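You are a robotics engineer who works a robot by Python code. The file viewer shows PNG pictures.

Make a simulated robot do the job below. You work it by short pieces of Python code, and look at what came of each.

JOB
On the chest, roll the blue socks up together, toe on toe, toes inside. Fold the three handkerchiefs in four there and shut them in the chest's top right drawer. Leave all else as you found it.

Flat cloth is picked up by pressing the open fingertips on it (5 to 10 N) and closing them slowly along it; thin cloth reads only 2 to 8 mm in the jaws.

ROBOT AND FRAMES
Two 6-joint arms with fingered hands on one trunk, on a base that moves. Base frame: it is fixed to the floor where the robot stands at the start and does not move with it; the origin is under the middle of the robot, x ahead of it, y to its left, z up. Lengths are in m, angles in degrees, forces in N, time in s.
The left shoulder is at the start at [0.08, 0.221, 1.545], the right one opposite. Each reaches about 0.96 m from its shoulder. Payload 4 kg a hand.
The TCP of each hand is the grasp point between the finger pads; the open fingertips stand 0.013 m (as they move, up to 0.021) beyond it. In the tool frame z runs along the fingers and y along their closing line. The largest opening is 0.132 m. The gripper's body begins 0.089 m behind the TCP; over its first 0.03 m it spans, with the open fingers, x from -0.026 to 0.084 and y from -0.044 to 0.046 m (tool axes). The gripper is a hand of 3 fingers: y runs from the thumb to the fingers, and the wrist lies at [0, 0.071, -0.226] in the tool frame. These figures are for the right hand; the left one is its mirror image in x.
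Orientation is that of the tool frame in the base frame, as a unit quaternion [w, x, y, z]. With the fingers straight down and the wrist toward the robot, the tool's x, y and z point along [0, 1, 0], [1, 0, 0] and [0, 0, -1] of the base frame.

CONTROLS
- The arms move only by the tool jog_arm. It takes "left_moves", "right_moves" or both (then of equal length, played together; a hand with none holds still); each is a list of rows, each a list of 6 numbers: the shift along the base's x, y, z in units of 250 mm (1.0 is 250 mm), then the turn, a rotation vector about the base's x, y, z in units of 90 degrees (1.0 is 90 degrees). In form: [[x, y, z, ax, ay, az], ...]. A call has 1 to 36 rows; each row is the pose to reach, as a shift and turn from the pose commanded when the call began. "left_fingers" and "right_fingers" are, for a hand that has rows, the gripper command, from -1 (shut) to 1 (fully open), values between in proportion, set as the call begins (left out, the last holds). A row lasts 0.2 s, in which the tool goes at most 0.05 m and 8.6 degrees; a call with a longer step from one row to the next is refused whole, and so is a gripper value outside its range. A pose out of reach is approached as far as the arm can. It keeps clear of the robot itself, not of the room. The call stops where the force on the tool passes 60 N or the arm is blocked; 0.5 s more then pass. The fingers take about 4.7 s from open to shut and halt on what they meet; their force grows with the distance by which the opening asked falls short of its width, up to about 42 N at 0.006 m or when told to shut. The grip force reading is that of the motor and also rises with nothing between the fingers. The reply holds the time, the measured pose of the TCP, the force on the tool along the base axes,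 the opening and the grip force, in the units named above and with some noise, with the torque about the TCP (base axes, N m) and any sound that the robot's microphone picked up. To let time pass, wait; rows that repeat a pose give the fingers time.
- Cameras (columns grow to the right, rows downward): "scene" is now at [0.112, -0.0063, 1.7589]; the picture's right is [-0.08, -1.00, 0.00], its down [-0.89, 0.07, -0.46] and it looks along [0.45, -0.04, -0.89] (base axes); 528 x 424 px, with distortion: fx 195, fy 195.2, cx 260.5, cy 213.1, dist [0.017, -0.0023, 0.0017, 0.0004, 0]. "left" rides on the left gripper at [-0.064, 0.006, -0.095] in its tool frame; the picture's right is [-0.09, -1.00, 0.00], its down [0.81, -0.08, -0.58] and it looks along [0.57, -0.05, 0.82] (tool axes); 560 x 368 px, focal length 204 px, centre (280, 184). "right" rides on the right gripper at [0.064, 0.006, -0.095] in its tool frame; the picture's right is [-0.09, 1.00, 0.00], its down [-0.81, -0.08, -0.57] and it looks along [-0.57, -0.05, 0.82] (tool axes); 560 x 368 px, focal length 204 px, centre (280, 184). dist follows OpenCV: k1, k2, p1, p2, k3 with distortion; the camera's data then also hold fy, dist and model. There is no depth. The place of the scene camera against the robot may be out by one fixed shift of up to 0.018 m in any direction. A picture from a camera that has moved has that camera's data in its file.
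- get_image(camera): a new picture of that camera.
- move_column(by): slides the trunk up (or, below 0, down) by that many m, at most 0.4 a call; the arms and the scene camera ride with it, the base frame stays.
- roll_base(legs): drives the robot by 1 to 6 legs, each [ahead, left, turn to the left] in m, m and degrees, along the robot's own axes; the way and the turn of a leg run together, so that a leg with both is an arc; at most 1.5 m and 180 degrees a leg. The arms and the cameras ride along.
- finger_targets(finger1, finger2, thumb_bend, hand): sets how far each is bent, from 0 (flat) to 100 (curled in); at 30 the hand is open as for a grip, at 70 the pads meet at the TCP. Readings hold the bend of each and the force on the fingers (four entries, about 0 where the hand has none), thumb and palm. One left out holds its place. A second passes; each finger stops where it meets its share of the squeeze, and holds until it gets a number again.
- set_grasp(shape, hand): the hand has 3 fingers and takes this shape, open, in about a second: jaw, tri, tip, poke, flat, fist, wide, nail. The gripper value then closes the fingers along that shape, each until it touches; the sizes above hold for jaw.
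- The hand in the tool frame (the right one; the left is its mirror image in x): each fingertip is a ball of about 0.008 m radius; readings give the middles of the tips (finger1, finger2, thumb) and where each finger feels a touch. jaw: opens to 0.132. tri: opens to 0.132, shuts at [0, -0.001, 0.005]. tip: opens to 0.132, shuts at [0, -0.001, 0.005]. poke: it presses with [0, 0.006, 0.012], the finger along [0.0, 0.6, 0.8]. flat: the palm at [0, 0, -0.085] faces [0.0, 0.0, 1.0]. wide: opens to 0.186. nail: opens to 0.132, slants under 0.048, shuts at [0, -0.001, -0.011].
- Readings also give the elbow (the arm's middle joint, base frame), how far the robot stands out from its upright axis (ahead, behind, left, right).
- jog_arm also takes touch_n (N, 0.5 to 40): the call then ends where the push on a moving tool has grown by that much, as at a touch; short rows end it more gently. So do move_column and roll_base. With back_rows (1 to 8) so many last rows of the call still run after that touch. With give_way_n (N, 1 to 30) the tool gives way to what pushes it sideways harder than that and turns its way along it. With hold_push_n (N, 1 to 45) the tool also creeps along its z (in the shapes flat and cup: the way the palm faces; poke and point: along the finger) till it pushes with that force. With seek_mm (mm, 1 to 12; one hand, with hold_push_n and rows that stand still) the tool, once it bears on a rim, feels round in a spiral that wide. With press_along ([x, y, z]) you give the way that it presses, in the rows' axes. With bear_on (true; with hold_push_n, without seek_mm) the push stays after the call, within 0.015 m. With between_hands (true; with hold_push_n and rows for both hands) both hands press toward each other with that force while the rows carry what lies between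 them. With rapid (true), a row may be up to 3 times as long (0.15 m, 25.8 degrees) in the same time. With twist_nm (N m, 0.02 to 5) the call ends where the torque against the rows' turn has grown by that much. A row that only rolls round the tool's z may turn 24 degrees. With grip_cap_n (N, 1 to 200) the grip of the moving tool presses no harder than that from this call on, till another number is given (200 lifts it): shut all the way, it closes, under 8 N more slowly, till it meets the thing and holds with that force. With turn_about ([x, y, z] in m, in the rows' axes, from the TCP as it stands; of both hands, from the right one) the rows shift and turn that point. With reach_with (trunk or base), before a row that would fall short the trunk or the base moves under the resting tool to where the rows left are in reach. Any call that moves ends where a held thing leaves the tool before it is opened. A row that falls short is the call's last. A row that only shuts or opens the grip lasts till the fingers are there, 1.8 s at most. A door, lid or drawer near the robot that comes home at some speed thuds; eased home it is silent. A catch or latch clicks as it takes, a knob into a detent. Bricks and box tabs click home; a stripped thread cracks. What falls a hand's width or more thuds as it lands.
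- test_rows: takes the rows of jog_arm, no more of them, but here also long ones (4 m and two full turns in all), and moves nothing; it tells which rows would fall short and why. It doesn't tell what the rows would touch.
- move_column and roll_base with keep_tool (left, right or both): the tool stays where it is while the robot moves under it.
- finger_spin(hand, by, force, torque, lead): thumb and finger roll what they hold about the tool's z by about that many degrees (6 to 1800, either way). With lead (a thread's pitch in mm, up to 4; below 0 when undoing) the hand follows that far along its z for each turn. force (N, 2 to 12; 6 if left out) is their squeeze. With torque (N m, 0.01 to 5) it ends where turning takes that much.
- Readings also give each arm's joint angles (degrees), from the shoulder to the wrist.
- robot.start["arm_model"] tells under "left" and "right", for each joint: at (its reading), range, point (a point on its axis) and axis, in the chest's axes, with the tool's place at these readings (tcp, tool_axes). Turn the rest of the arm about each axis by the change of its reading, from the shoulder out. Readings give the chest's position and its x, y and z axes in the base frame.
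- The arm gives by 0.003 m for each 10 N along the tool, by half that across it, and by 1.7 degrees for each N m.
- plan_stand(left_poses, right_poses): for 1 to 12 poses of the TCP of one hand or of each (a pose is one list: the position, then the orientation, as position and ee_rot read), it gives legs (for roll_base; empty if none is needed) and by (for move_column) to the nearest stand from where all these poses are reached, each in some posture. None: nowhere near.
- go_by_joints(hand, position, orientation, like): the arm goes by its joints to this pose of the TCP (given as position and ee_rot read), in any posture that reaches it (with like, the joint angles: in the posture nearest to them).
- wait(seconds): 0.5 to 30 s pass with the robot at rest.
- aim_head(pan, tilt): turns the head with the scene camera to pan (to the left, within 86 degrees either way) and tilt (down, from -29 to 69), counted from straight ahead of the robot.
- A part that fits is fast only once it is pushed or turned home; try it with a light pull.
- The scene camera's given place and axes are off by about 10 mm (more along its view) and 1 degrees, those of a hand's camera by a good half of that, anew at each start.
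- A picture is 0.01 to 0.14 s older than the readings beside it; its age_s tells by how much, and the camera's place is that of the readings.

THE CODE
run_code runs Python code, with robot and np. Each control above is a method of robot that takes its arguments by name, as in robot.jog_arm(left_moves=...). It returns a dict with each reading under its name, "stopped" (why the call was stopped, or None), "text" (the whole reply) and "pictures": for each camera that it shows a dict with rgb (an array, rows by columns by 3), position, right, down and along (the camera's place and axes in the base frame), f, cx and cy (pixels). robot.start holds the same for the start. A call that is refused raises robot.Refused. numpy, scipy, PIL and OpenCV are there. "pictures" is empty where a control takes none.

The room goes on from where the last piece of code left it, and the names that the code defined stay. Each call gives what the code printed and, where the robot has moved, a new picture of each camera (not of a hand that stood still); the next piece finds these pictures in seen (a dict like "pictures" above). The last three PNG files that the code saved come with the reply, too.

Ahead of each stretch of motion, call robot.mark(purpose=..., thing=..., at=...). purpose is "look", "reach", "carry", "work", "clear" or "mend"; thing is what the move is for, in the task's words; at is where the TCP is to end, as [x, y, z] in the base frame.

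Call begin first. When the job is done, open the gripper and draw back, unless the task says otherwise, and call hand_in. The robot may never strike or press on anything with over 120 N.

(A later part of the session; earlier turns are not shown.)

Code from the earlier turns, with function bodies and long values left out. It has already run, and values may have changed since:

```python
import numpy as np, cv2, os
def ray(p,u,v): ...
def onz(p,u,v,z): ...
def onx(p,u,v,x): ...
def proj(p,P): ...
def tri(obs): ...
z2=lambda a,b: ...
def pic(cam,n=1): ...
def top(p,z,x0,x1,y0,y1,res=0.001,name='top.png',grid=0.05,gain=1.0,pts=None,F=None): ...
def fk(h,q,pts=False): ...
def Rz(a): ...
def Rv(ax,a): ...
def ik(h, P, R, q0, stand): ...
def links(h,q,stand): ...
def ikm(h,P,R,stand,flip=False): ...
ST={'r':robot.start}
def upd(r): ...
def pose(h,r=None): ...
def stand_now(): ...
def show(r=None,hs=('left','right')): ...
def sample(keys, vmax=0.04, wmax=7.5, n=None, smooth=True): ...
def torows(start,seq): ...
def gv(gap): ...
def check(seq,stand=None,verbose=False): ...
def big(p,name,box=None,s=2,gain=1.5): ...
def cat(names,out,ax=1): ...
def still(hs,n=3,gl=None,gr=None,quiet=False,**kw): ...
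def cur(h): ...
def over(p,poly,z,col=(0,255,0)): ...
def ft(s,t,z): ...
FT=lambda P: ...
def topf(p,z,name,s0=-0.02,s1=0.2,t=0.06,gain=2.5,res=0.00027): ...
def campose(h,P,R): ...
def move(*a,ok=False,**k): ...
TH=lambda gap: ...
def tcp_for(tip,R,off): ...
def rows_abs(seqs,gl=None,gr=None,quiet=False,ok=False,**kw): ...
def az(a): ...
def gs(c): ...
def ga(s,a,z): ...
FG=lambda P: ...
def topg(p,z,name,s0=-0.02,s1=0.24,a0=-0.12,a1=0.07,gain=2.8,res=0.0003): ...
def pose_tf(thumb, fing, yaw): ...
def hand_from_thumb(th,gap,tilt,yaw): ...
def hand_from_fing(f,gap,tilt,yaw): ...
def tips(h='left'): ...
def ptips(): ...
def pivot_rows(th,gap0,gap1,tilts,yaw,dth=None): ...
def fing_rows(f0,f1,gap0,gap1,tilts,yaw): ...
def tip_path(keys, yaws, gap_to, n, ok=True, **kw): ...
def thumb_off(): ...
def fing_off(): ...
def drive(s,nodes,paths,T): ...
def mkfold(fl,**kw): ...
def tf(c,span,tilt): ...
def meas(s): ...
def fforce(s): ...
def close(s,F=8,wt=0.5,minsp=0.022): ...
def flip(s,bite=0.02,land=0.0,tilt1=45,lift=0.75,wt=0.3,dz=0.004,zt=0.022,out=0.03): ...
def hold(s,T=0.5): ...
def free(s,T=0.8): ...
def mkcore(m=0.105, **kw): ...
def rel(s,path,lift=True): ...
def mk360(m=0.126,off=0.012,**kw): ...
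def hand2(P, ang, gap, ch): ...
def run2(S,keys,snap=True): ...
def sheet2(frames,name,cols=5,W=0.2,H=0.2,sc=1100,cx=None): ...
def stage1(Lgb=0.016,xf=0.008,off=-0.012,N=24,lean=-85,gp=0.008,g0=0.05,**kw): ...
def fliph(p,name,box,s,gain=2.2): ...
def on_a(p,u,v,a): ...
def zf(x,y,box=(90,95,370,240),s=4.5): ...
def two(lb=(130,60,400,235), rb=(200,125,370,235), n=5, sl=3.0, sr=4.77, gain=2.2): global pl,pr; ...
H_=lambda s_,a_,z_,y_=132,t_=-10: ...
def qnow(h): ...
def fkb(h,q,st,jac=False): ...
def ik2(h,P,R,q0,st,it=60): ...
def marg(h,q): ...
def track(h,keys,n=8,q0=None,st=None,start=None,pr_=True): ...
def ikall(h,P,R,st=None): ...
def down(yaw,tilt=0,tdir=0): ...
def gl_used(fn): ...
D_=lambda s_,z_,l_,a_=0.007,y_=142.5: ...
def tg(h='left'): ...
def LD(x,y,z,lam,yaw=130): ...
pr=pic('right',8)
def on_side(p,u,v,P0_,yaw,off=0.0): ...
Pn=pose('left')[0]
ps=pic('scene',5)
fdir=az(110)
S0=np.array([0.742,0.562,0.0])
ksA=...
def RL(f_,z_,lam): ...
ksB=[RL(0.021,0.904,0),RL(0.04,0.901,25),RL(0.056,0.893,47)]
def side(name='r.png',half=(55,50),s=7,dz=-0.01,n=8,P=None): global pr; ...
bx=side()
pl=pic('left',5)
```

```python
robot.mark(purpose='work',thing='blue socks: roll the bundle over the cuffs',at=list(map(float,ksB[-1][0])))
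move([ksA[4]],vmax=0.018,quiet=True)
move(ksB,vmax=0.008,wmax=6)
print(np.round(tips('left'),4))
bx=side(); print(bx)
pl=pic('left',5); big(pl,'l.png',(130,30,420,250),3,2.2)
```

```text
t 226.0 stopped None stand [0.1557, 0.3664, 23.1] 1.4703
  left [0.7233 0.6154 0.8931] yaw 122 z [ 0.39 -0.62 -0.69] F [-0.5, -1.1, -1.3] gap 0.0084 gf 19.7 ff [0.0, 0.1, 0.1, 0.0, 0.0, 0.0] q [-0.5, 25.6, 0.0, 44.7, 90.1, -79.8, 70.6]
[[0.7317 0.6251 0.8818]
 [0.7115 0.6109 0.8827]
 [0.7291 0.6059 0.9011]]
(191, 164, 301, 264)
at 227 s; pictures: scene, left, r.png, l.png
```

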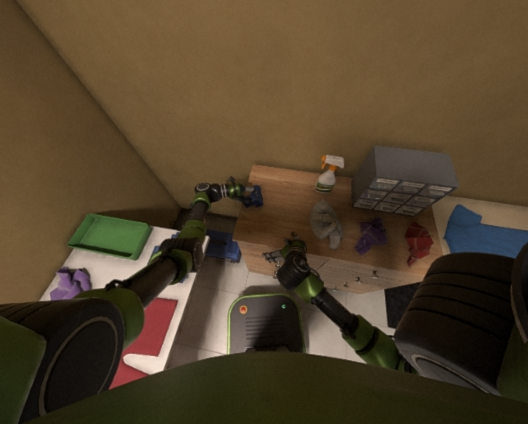

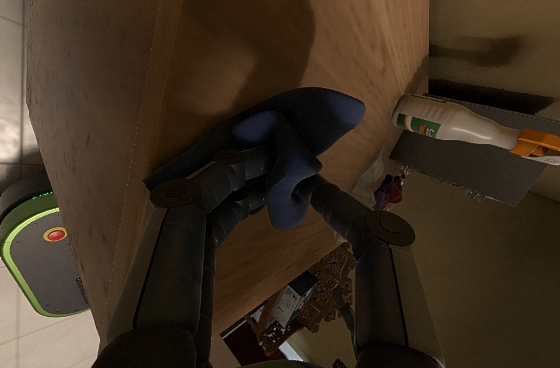

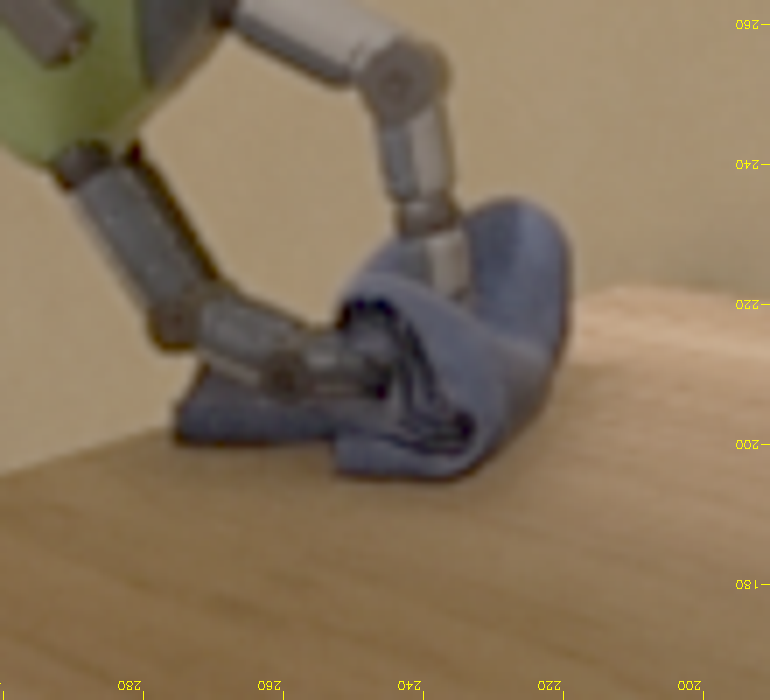

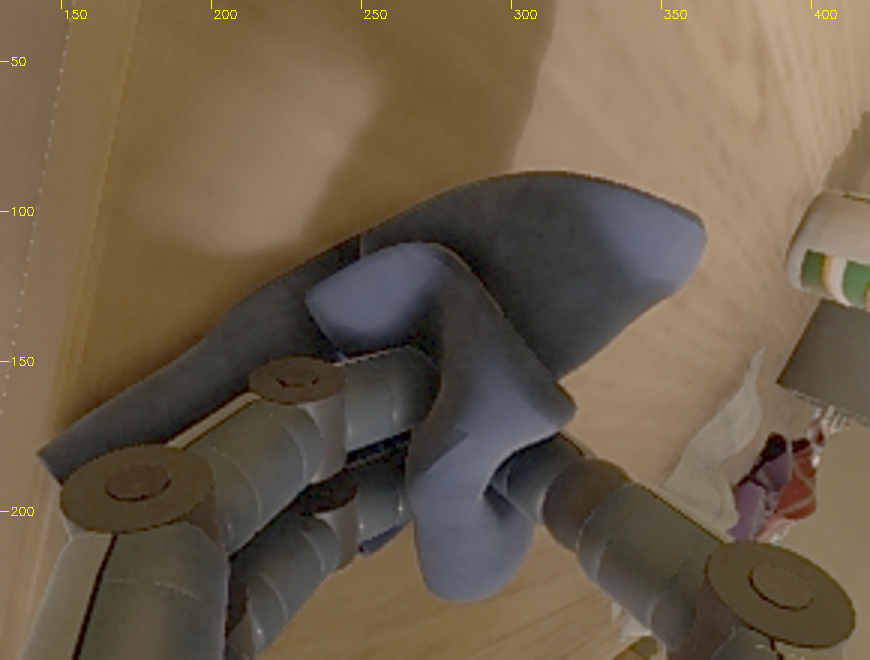

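```python
th0=tips('left')[2]
tl=[-38,-30,-22,-17,-12,-8,-5,-4,-3,-3]; zs=[0.901,0.900,0.898,0.896,0.893,0.8905,0.8885,0.887,0.886,0.886]; fw=[0.001,0.003,0.005,0.008,0.011,0.013,0.015,0.016,0.016,0.016]
seq=[hand_from_thumb(np.r_[th0[:2]+f_*az(118)[:2],z_],min(0.062,0.0084+0.0056*(k+1)),t_,122) for k,(t_,z_,f_) in enumerate(zip(tl,zs,fw))]
robot.mark(purpose='work',thing='blue socks: settle the roll on its cuffs',at=list(map(float,seq[-1][0])))
rows_abs({'left':seq},gl=0.062)
print(np.round(tips('left'),4))
bx=side(P=[0.725,0.615,0.89]); print(bx)
pl=pic('left',5); big(pl,'l.png',(170,30,460,250),3,2.2)
top(pl,0.872,0.64,0.82,0.53,0.71,0.00025,'t.png',0.02,2.5)
```

```text
Traceback (most recent call last):
  File "code114", line 5, in <module>
    rows_abs({'left':seq},gl=0.062)
    ~~~~~~~~^^^^^^^^^^^^^^^^^^^^^^^
  File "code40", line 7, in rows_abs
    r=upd(robot.jog_arm(**args,**kw))
          ~~~~~~~~~~~~~^^^^^^^^^^^^^
Refused: row 1 steps farther than a row can; nothing moved
at 228 s; pictures: scene
```

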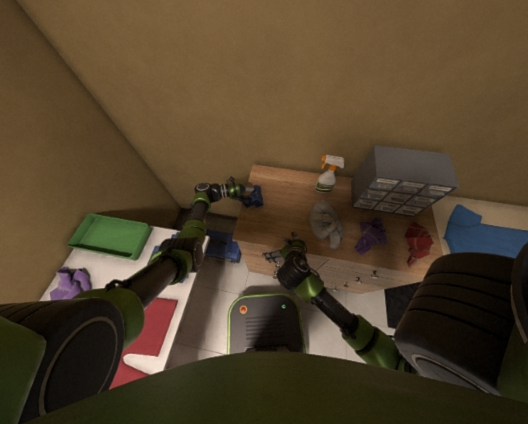

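```python
tl=[-39,-31,-23,-17,-12,-8,-5,-4,-3,-3]
seq=[hand_from_thumb(np.r_[th0[:2]+f_*az(118)[:2],z_],min(0.062,0.0084+0.0056*(k+1)),t_,122) for k,(t_,z_,f_) in enumerate(zip(tl,zs,fw))]
rows_abs({'left':seq},gl=0.062)
print(np.round(tips('left'),4))
bx=side(P=[0.725,0.615,0.89]); print(bx)
pl=pic('left',5); big(pl,'l.png',(170,30,460,250),3,2.2)
top(pl,0.872,0.64,0.82,0.53,0.71,0.00025,'t.png',0.02,2.5)
```

```text
t 232.5 stopped None stand [0.1557, 0.3664, 23.1] 1.4703
  left [0.7007 0.6537 0.8883] yaw 122 z [ 0.03 -0.05 -1.  ] F [0.0, -0.9, 1.3] gap 0.0624 gf 0.1 ff [0.0, 0.0, 0.0, 0.0, 0.0, 0.0] q [-9.5, 23.8, 0.0, 67.2, 41.6, -78.3, 104.6]
[[0.69   0.6932 0.8805]
 [0.6696 0.6801 0.8808]
 [0.7222 0.6186 0.8866]]
(191, 162, 301, 262)
at 233 s; pictures: scene, left, r.png, l.png, t.png
```

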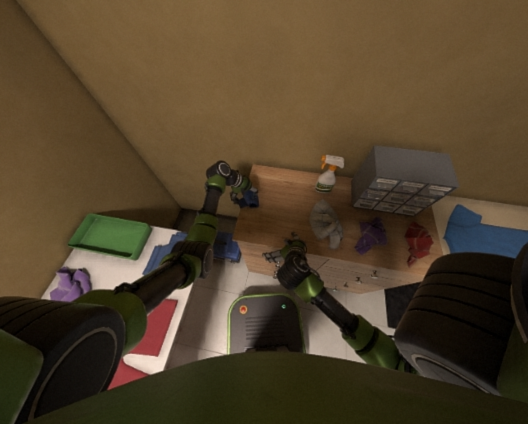

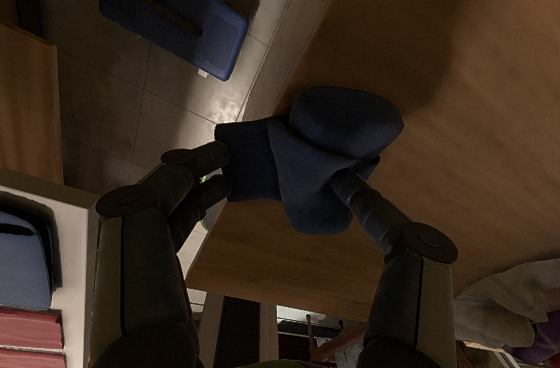

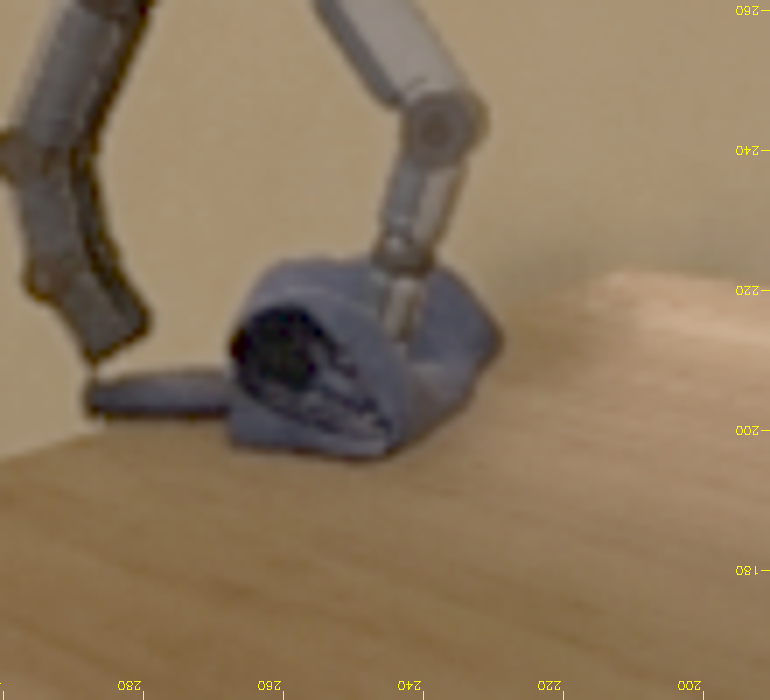

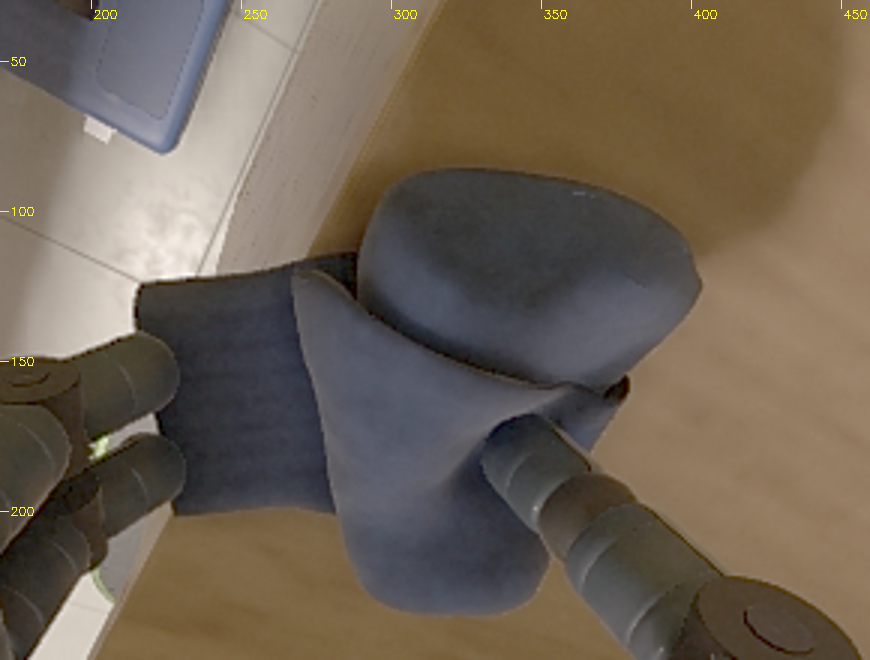

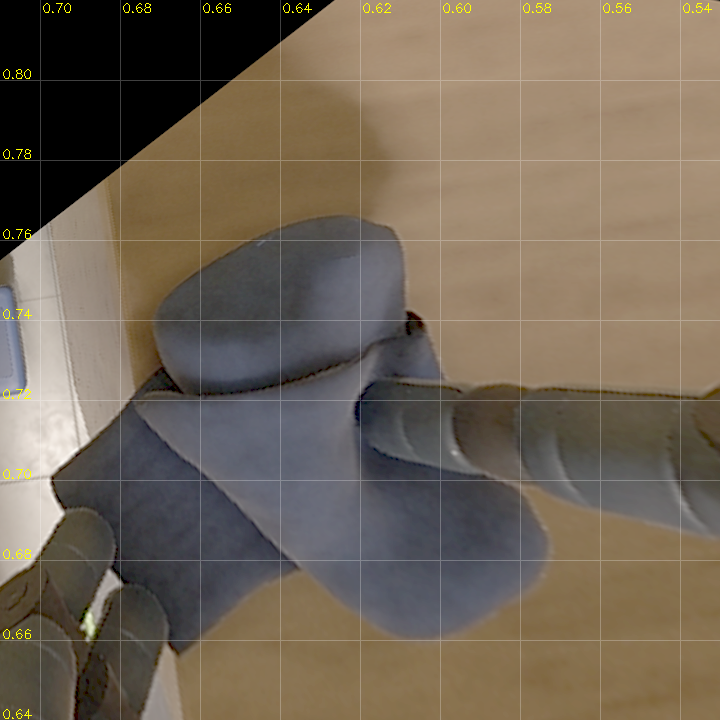

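```python
P_,R_=cur('left')
dv=0.052*az(-50)
robot.mark(purpose='carry',thing='rolled blue socks, in from the edge',at=list(map(float,P_+dv)))
move([(P_+[0,0,-0.001],R_),(P_+dv+[0,0,-0.001],R_)],vmax=0.012)
bx=side('r0.png',P=tips('left')[2]); 
move([(P_+dv+[0,0,0.03],R_)],vmax=0.008)
bx=side(P=tips('left')[2]-[0,0,0.03]); print(bx)
pl=pic('left',5)
top(pl,0.875,0.66,0.84,0.50,0.68,0.00025,'t.png',0.02,2.5)
```

```text
t 234.1 stopped None stand [0.1557, 0.3664, 23.1] 1.4703
  left [0.7341 0.6137 0.8869] yaw 122 z [ 0.02 -0.05 -1.  ] F [-0.4, -0.1, -0.1] gap 0.0619 gf 0.1 ff [0.0, 0.0, 0.1, 0.1, 0.1, 0.0] q [-14.4, 28.7, 0.0, 59.3, 41.0, -72.9, 106.4]
t 235.9 stopped None stand [0.1557, 0.3664, 23.1] 1.4703
  left [0.7338 0.6141 0.9179] yaw 122 z [ 0.02 -0.05 -1.  ] F [-0.2, -0.4, -0.3] gap 0.0619 gf 0.0 ff [0.0, 0.0, 0.1, 0.1, 0.1, 0.1] q [-14.4, 28.0, 0.0, 65.5, 40.1, -77.1, 110.1]
(166, 159, 276, 259)
at 236 s; pictures: scene, left, r0.png, r.png, t.png
```

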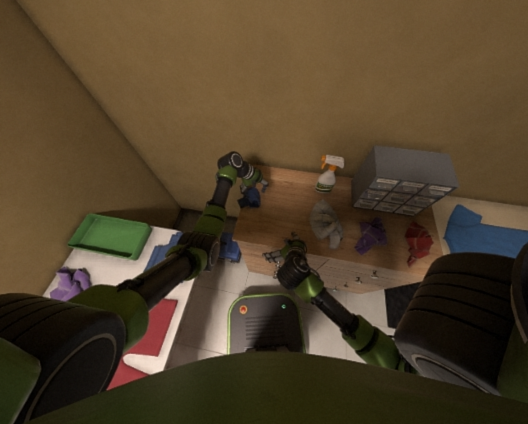

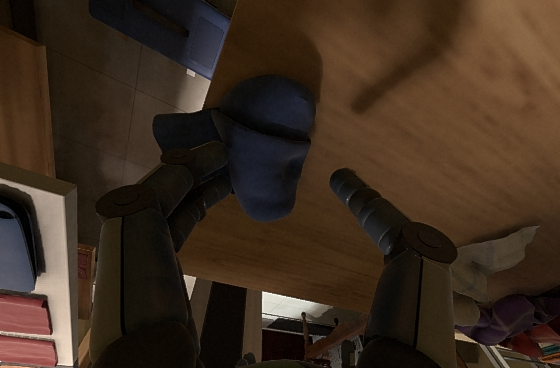

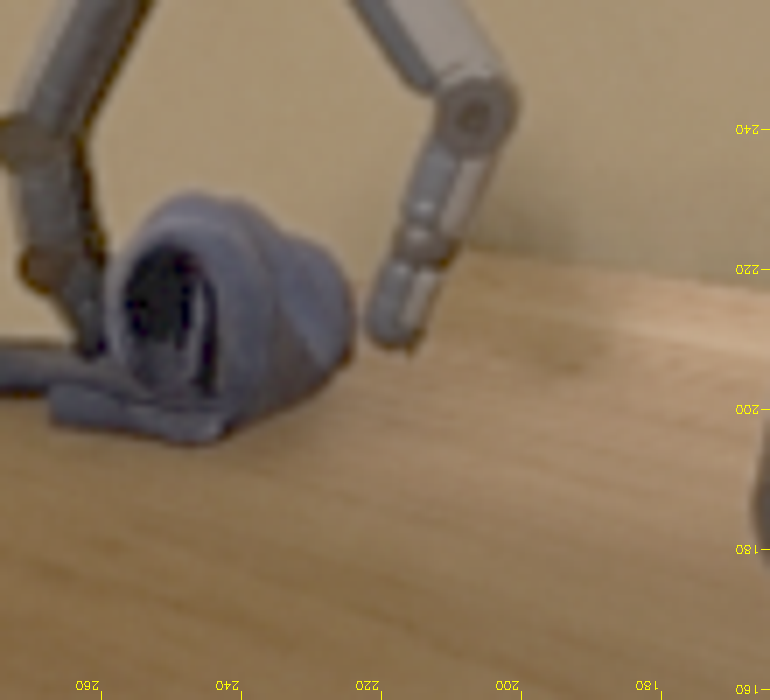

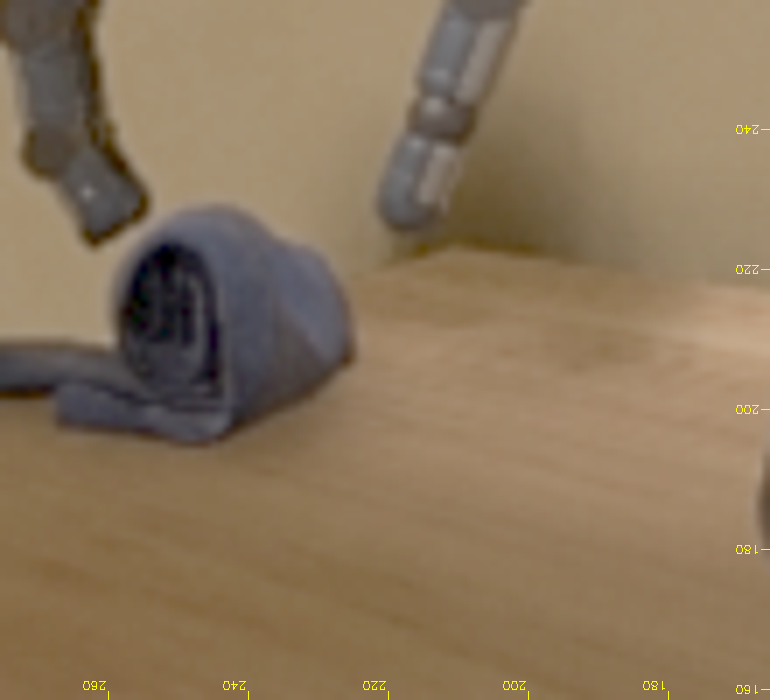

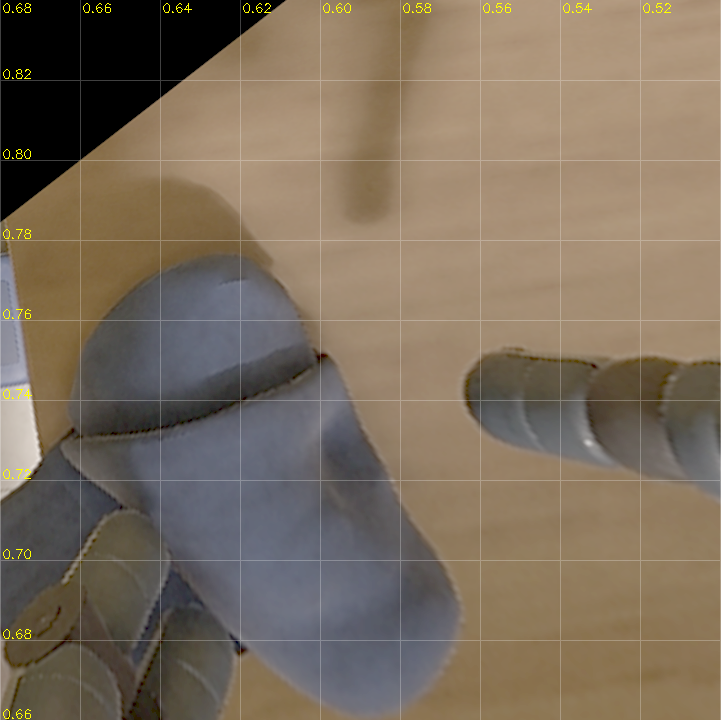

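```python
Cc=np.array([0.729,0.621,0.0]); f=az(122)
def GL(fw,z_,lam): p_=Cc+fw*f; return LD(p_[0],p_[1],z_,lam,122)
ks=[GL(-0.004,0.915,-14),GL(-0.003,0.8945,-24)]
track('left',ks+[GL(-0.07,0.897,-22),GL(-0.042,0.893,46)])
robot.mark(purpose='mend',thing='rolled blue socks: bring in from the edge and roll up the last of the cuffs',at=list(map(float,ks[-1][0])))
move(ks,gl=0.058,vmax=0.008,wmax=5)
print(np.round(tips('left'),4))
bx=side('r0.png')
still(['left'],n=2,gl=0.022)
print(np.round(tips('left'),4))
bx=side()
pl=pic('left',5); big(pl,'l.png',(130,30,420,250),3,2.2)
```

```text
left [0.731 0.618 0.915] [-20  34  58  23 -79 117] err 0.000 dq 2 margin 36 elbow [0.38 0.61 1.18] wrist [0.72 0.63 1.15]
   left [0.731 0.618 0.894] [-24  39  44  14 -75 120] err 0.000 dq 2 margin 36 elbow [0.41 0.6  1.21] wrist [0.75 0.6  1.13]
   left [0.766 0.562 0.897] [-28  56  12  17 -58 119] err 0.000 dq 11 margin 10 elbow [0.47 0.57 1.29] wrist [0.78 0.55 1.13]
   left [0.751 0.585 0.893] [ -5  31  36  92 -76  67] err 0.000 dq 27 margin 34 elbow [0.35 0.67 1.17] wrist [0.64 0.76 1.  ]
t 237.9 stopped None stand [0.1557, 0.3664, 23.1] 1.4703
  left [0.7316 0.6178 0.8943] yaw 122 z [-0.22  0.34 -0.91] F [-0.5, 0.0, 0.5] gap 0.058 gf 0.0 ff [0.1, 0.2, 0.1, 0.0, 0.0, 0.0] q [-23.6, 39.2, 0.0, 44.8, 13.9, -75.7, 120.3]
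[[0.7232 0.6547 0.9051]
 [0.7027 0.6416 0.9045]
 [0.7486 0.5901 0.875 ]]
t 239.7 stopped None stand [0.1557, 0.3664, 23.1] 1.4703
  left [0.7318 0.6178 0.8943] yaw 122 z [-0.22  0.34 -0.91] F [0.0, 0.2, 0.6] gap 0.0182 gf 3.2 ff [0.1, 0.0, 0.0, 0.1, 0.1, 0.0] q [-23.6, 39.2, 0.0, 44.8, 13.9, -75.6, 120.3]
[[0.7336 0.6373 0.8969]
 [0.7133 0.6243 0.8973]
 [0.7369 0.6081 0.8869]]
at 240 s; pictures: scene, left, r0.png, r.png, l.png
```

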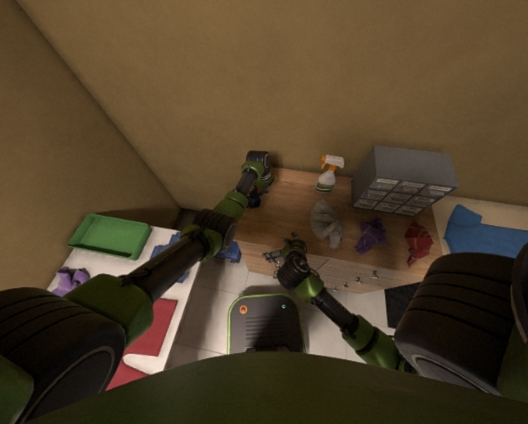

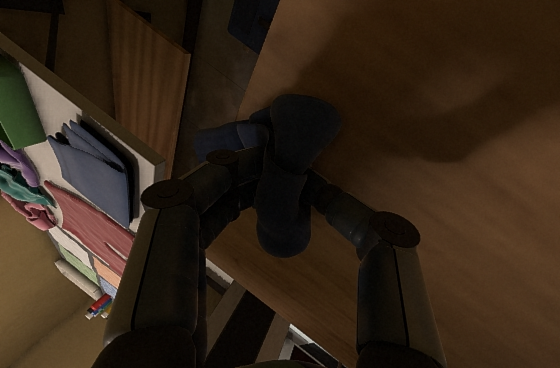

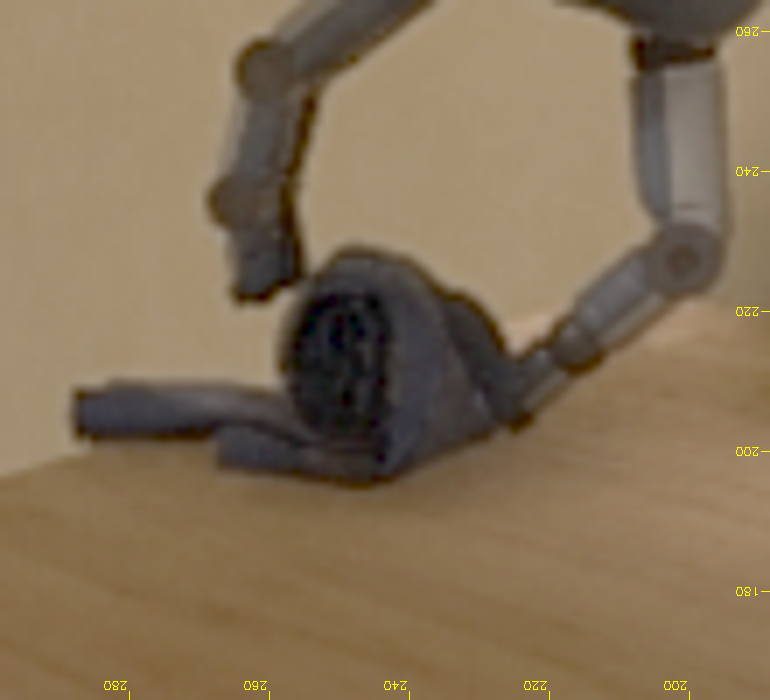

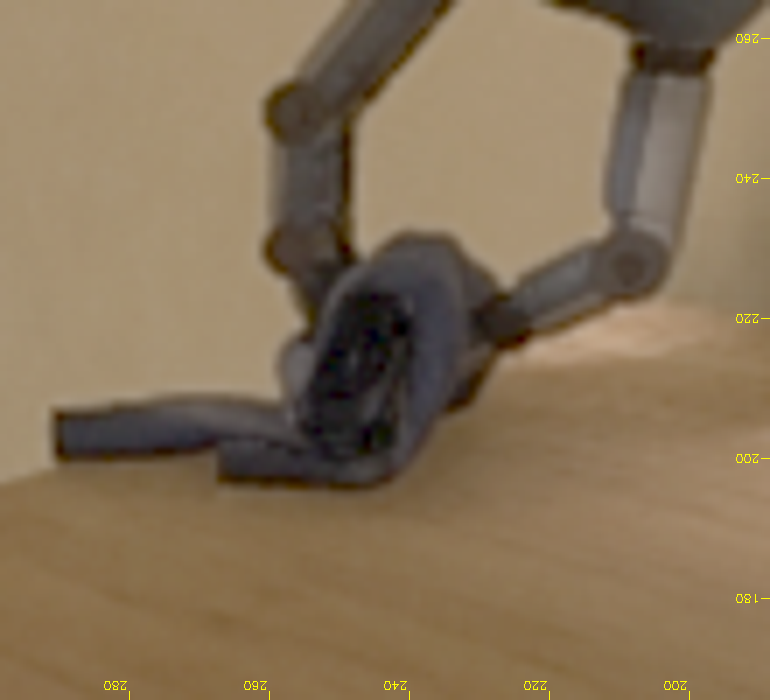

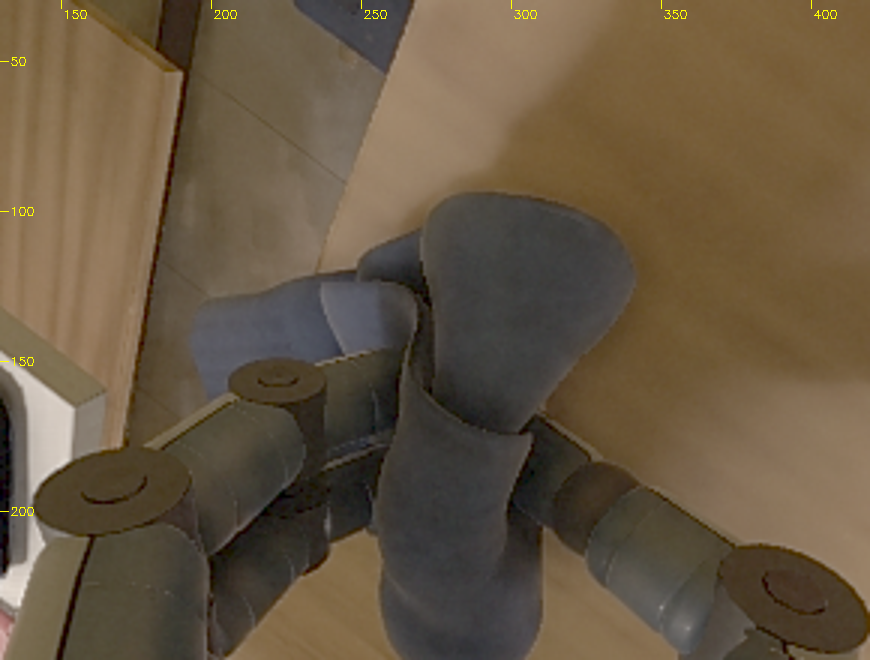

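```python
ks=[GL(-0.03,0.897,-22),GL(-0.072,0.897,-14)]
ks2=[GL(-0.054,0.896,12),GL(-0.036,0.8915,46)]
track('left',ks+ks2)
move(ks,vmax=0.014,wmax=4,quiet=True)
move(ks2,vmax=0.008,wmax=6)
print(np.round(tips('left'),4))
bx=side()
pl=pic('left',5); big(pl,'l.png',(130,30,420,290),3,2.2)
```

```text
left [0.745 0.596 0.897] [-25  42  40  16 -72 120] err 0.000 dq 1 margin 38 elbow [0.42 0.59 1.22] wrist [0.75 0.58 1.13]
   left [0.767 0.56  0.897] [-26  44  36  23 -67 118] err 0.000 dq 1 margin 34 elbow [0.43 0.59 1.23] wrist [0.76 0.57 1.13]
   left [0.758 0.575 0.896] [-15  30  56  51 -68 102] err 0.000 dq 5 margin 39 elbow [0.36 0.63 1.17] wrist [0.7  0.67 1.1 ]
   left [0.748 0.59  0.892] [ -4  30  36  91 -76  67] err 0.000 dq 6 margin 34 elbow [0.35 0.67 1.17] wrist [0.64 0.77 1.  ]
t 245.1 stopped None stand [0.1557, 0.3664, 23.1] 1.4703
  left [0.748 0.591 0.891] yaw 122 z [ 0.38 -0.61 -0.7 ] F [-1.5, -1.6, -0.8] gap 0.0162 gf 0.8 ff [0.1, 0.0, 0.0, 0.1, 0.0, 0.0] q [-4.2, 29.8, 0.0, 38.0, 91.0, -76.4, 68.1]
[[0.7545 0.6039 0.8768]
 [0.7331 0.5904 0.8771]
 [0.7561 0.5786 0.9   ]]
at 246 s; pictures: scene, left, r.png, l.png
```

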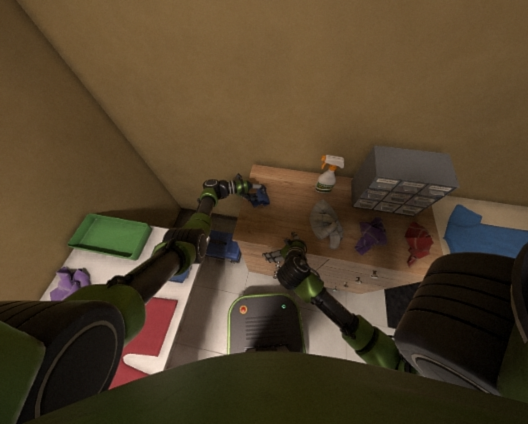

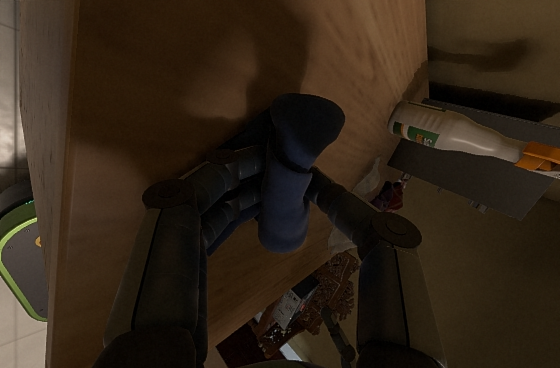

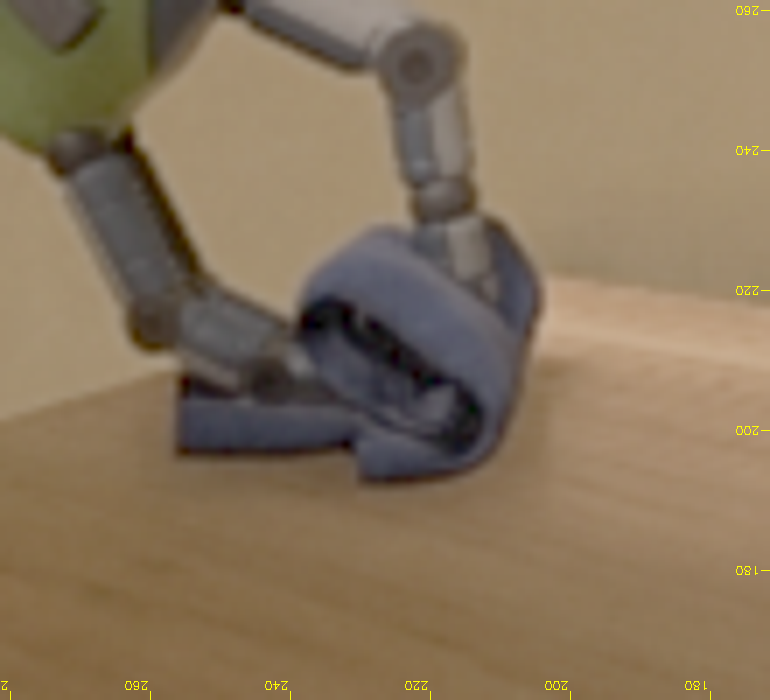

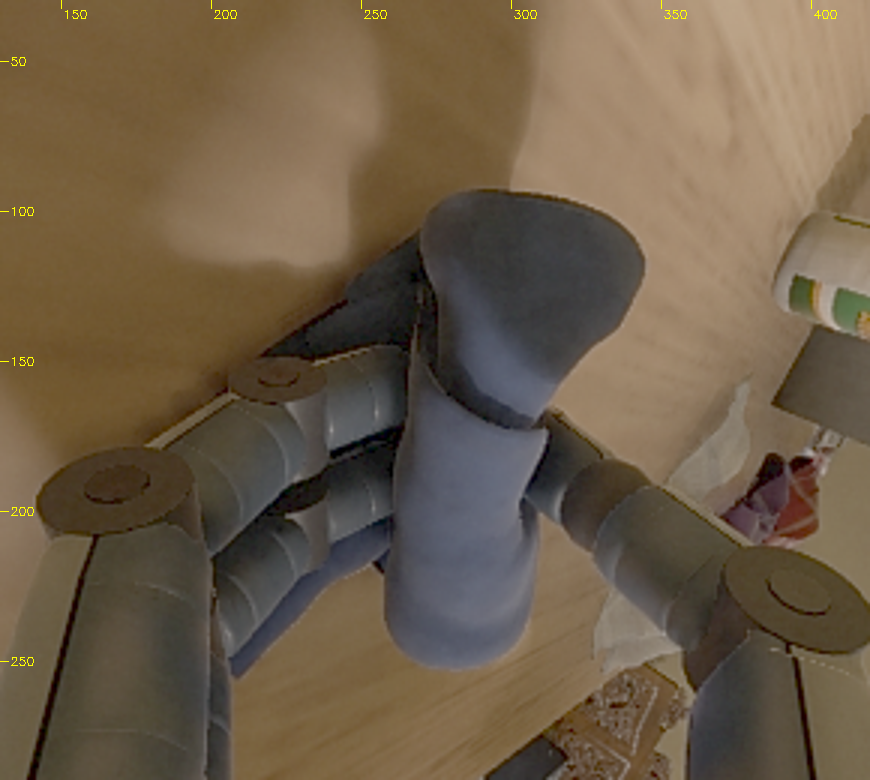

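```python
th0=tips('left')[2]
tl=[-38,-30,-22,-17,-13,-11,-9,-8,-7,-6,-5]; zs=[0.9015,0.902,0.901,0.899,0.897,0.896,0.895,0.894,0.892,0.890,0.888]; fw=[0.002,0.005,0.009,0.013,0.017,0.021,0.025,0.028,0.031,0.033,0.034]
seq=[hand_from_thumb(np.r_[th0[:2]+f_*az(120)[:2],z_],min(0.06,0.0162+0.0056*(k+1)),t_,122) for k,(t_,z_,f_) in enumerate(zip(tl,zs,fw))]
robot.mark(purpose='work',thing='blue socks: settle the roll on its cuffs',at=list(map(float,seq[-1][0])))
rows_abs({'left':seq},gl=0.06)
Pq=tips('left')[2]
bx=side('r0.png',P=Pq)
P_,R_=cur('left')
robot.mark(purpose='clear',thing='rolled blue socks',at=list(map(float,P_+[0,0,0.05])))
move([(P_+[0,0,0.05],R_)],vmax=0.01)
bx=side(P=Pq)
pl=pic('left',5)
top(pl,0.875,0.65,0.83,0.52,0.70,0.00025,'t.png',0.02,2.5)
```

```text
t 248.4 stopped None stand [0.1557, 0.3664, 23.1] 1.4703
  left [0.7184 0.6416 0.8891] yaw 122 z [ 0.05 -0.08 -1.  ] F [-0.3, -0.9, 0.8] gap 0.0605 gf 0.0 ff [0.0, 0.0, 0.1, 0.0, 0.0, 0.0] q [-10.5, 25.9, 0.0, 63.6, 43.6, -75.8, 103.7]
t 250.7 stopped None stand [0.1557, 0.3664, 23.1] 1.4703
  left [0.7181 0.6411 0.9388] yaw 122 z [ 0.05 -0.08 -1.  ] F [-0.6, 0.3, -0.7] gap 0.0605 gf 0.1 ff [0.1, 0.0, 0.0, 0.1, 0.0, 0.0] q [-10.6, 25.4, 0.0, 72.7, 42.3, -82.0, 109.7]
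at 251 s; pictures: scene, left, r0.png, r.png, t.png
```

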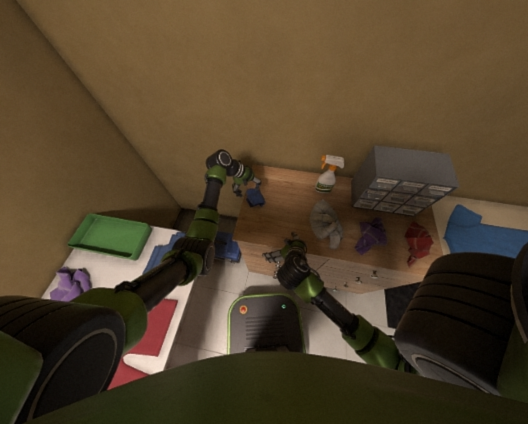

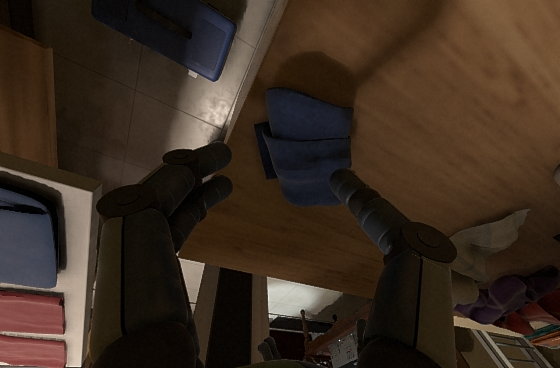

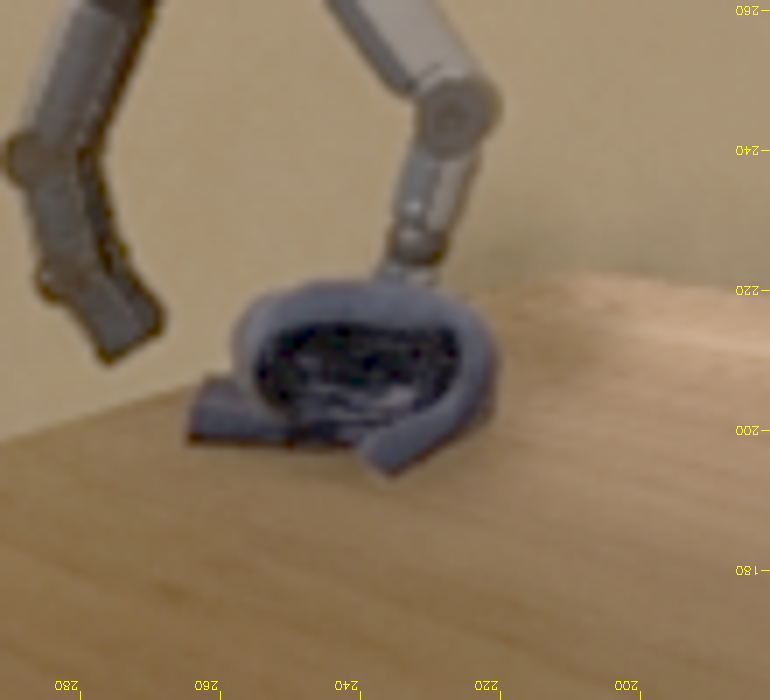

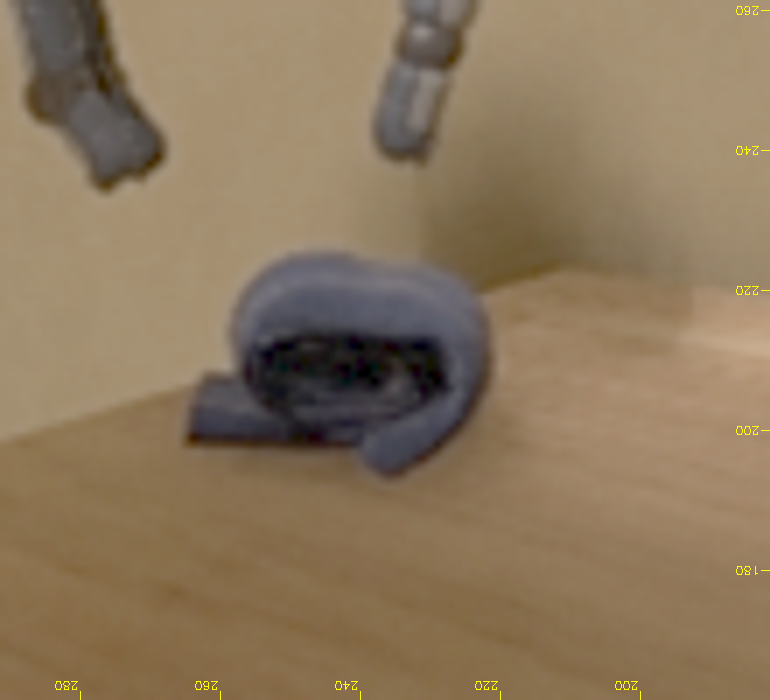

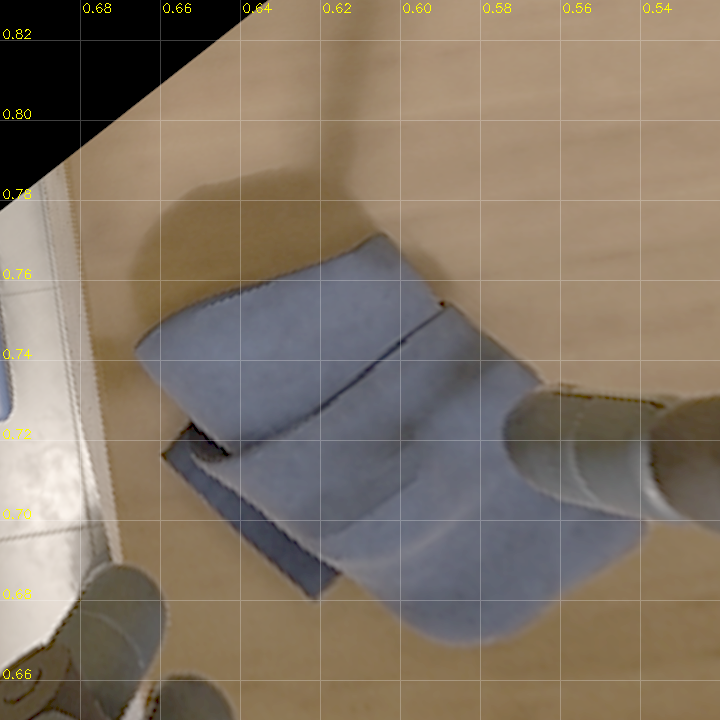

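```python
ps=pic('scene',16)
big(ps,'s.png',(295,175,445,275),7,1.8)
top(ps,0.865,0.48,0.95,-0.25,0.70,0.0008,'t.png',0.05,1.8)
pl=pic('left',10)
big(pl,'l.png',(420,190,560,340),6,2.5)
print(ST['r']['stands out'],ST['r']['trunk travel left (down, up)'])
```

```text
[0.71, 0.29, 0.3, 0.41] [-0.723, 0.117]
at 251 s; pictures: s.png, t.png, l.png
```

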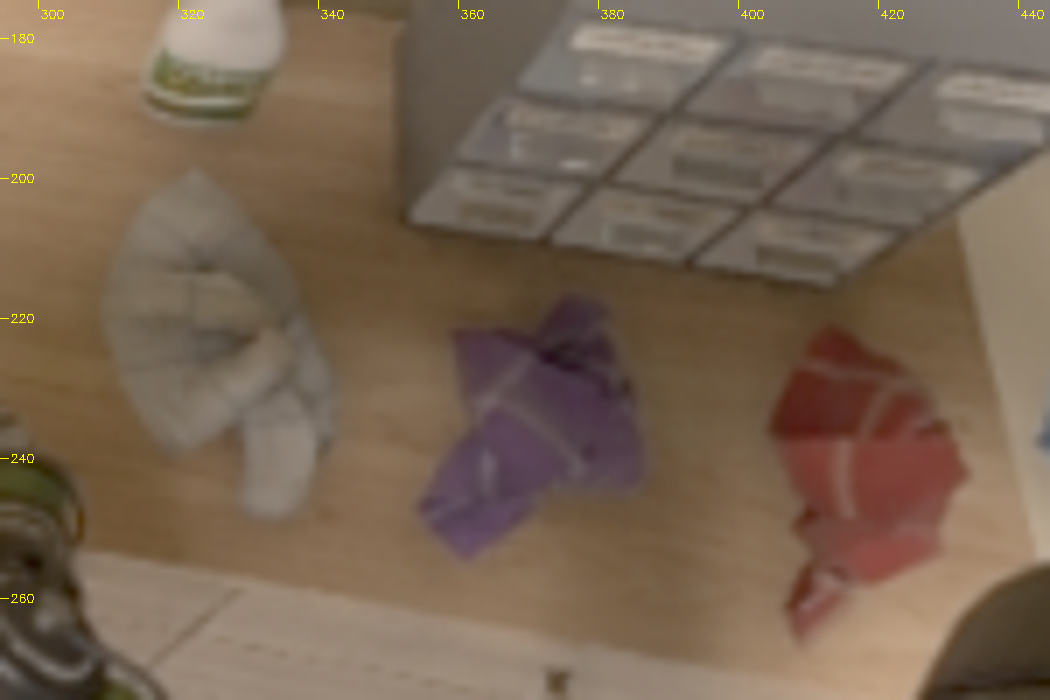

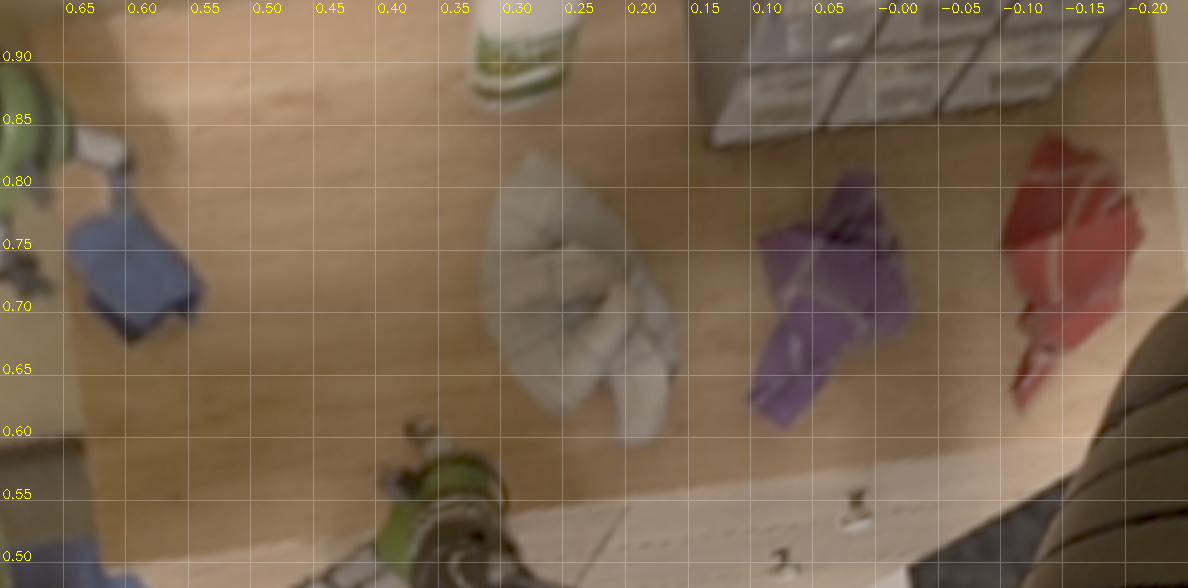

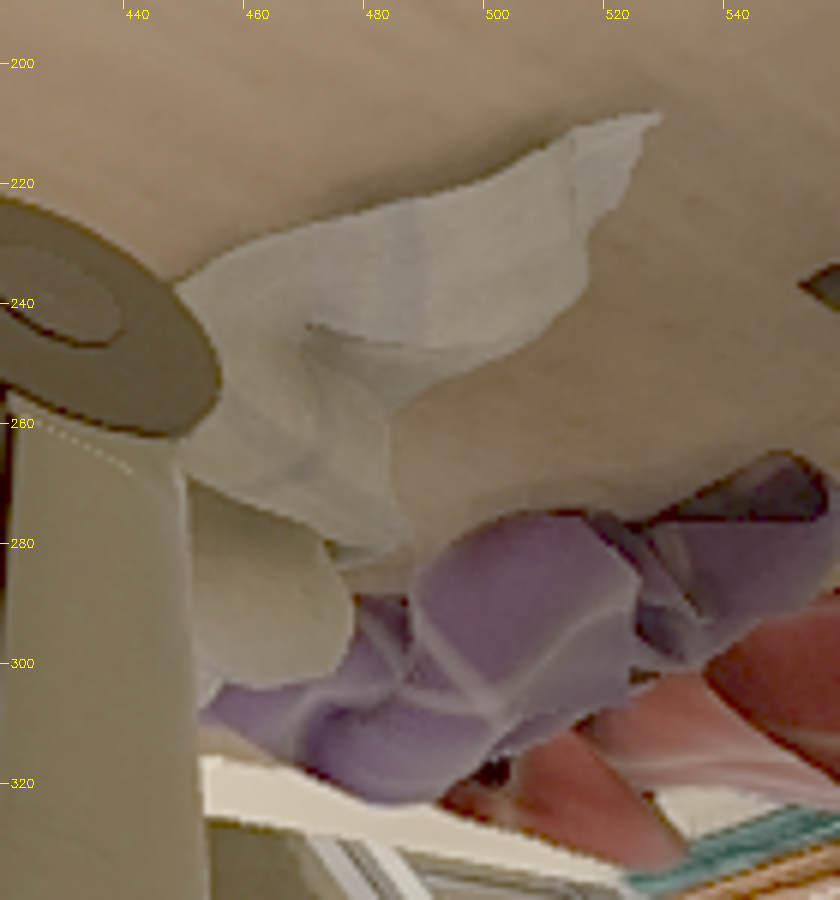

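```python
def sweep(h,P,st,yaws=range(-180,181,30),lean=0,ldir=186.8):
    out={}
    for sg in (1,-1):
        q=np.array([0,20,0,70,0,-100,0.])
        for y_ in range(0,sg*211,sg*10):
            q,e=ik2(h,np.array(P),down(y_+st[2],lean,ldir),q,st)
            out[y_]=(marg(h,q) if e<2e-3 else -99,q.copy())
    return out
for stz in (1.47,1.56):
  st2=(0.17,0.25,6.8,stz)
  for h,P in [('left',(0.58,0.5,0.875)),('left',(0.70,0.3,0.875)),('left',(0.82,0.3,0.875)),('right',(0.60,0.2,0.875)),('right',(0.72,0.2,0.875)),('right',(0.82,0.25,0.875)),('right',(0.75,-0.12,0.875))]:
    o=sweep(h,P,st2)
    print(stz,h,P,' '.join('%d:%d'%(y_,o[y_][0]) for y_ in range(-210,211,30)))
```

```text
1.47 left (0.58, 0.5, 0.875) -210:-44 -180:-3 -150:36 -120:29 -90:10 -60:-6 -30:-17 0:-20 30:-15 60:-2 90:14 120:33 150:28 180:-12 210:-52
1.47 left (0.7, 0.3, 0.875) -210:-11 -180:28 -150:38 -120:21 -90:6 -60:-3 -30:-6 0:-4 30:4 60:18 90:35 120:34 150:-4 180:-44 210:-75
1.47 left (0.82, 0.3, 0.875) -210:-34 -180:-32 -150:-21 -120:10 -90:-99 -60:-99 -30:-99 0:-99 30:-99 60:-99 90:33 120:44 150:2 180:-42 210:-79
1.47 right (0.6, 0.2, 0.875) -210:-68 -180:-35 -150:7 -120:39 -90:24 -60:5 -30:-9 0:-18 30:-20 60:-12 90:1 120:18 150:38 180:19 210:-23
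1.47 right (0.72, 0.2, 0.875) -210:-61 -180:-25 -150:15 -120:42 -90:24 -60:7 -30:-4 0:-11 30:-11 60:-3 90:10 120:27 150:44 180:9 210:-31
1.47 right (0.82, 0.25, 0.875) -210:-118 -180:-70 -150:-45 -120:-39 -90:-27 -60:-7 -30:-99 0:-99 30:-99 60:-99 90:23 120:35 150:49 180:12 210:-30
1.47 right (0.75, -0.12, 0.875) -210:-14 -180:25 -150:38 -120:21 -90:6 -60:-3 -30:-8 0:-5 30:2 60:16 90:33 120:36 150:-1 180:-41 210:-73
1.56 left (0.58, 0.5, 0.875) -210:-52 -180:-1 -150:44 -120:40 -90:22 -60:7 -30:-2 0:-4 30:0 60:10 90:25 120:45 150:36 180:-14 210:-60
1.56 left (0.7, 0.3, 0.875) -210:-45 -180:-43 -150:-36 -120:-24 -90:-4 -60:-99 -30:-99 0:-99 30:17 60:32 90:48 120:43 150:-3 180:-52 210:-86
1.56 left (0.82, 0.3, 0.875) -210:-29 -180:-99 -150:-99 -120:-99 -90:-99 -60:-99 -30:-99 0:-99 30:-99 60:-99 90:-99 120:-99 150:10 180:-99 210:-99
1.56 right (0.6, 0.2, 0.875) -210:-78 -180:-41 -150:11 -120:53 -90:36 -60:18 -30:4 0:-3 30:-4 60:1 90:13 120:30 150:50 180:25 210:-27
1.56 right (0.72, 0.2, 0.875) -210:-70 -180:-30 -150:20 -120:55 -90:37 -60:22 -30:12 0:10 30:10 60:13 90:23 120:39 150:54 180:14 210:-36
1.56 right (0.82, 0.25, 0.875) -210:-81 -180:-35 -150:22 -120:31 -90:-99 -60:-99 -30:-99 0:-99 30:-99 60:-99 90:-99 120:-99 150:32 180:19 210:-38
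1.56 right (0.75, -0.12, 0.875) -210:-47 -180:-45 -150:-39 -120:-28 -90:-12 -60:-99 -30:-99 0:-99 30:-5 60:-23 90:-36 120:-44 150:-47 180:-67 210:-112
at 251 s; pictures: none, as the robot has not moved
```

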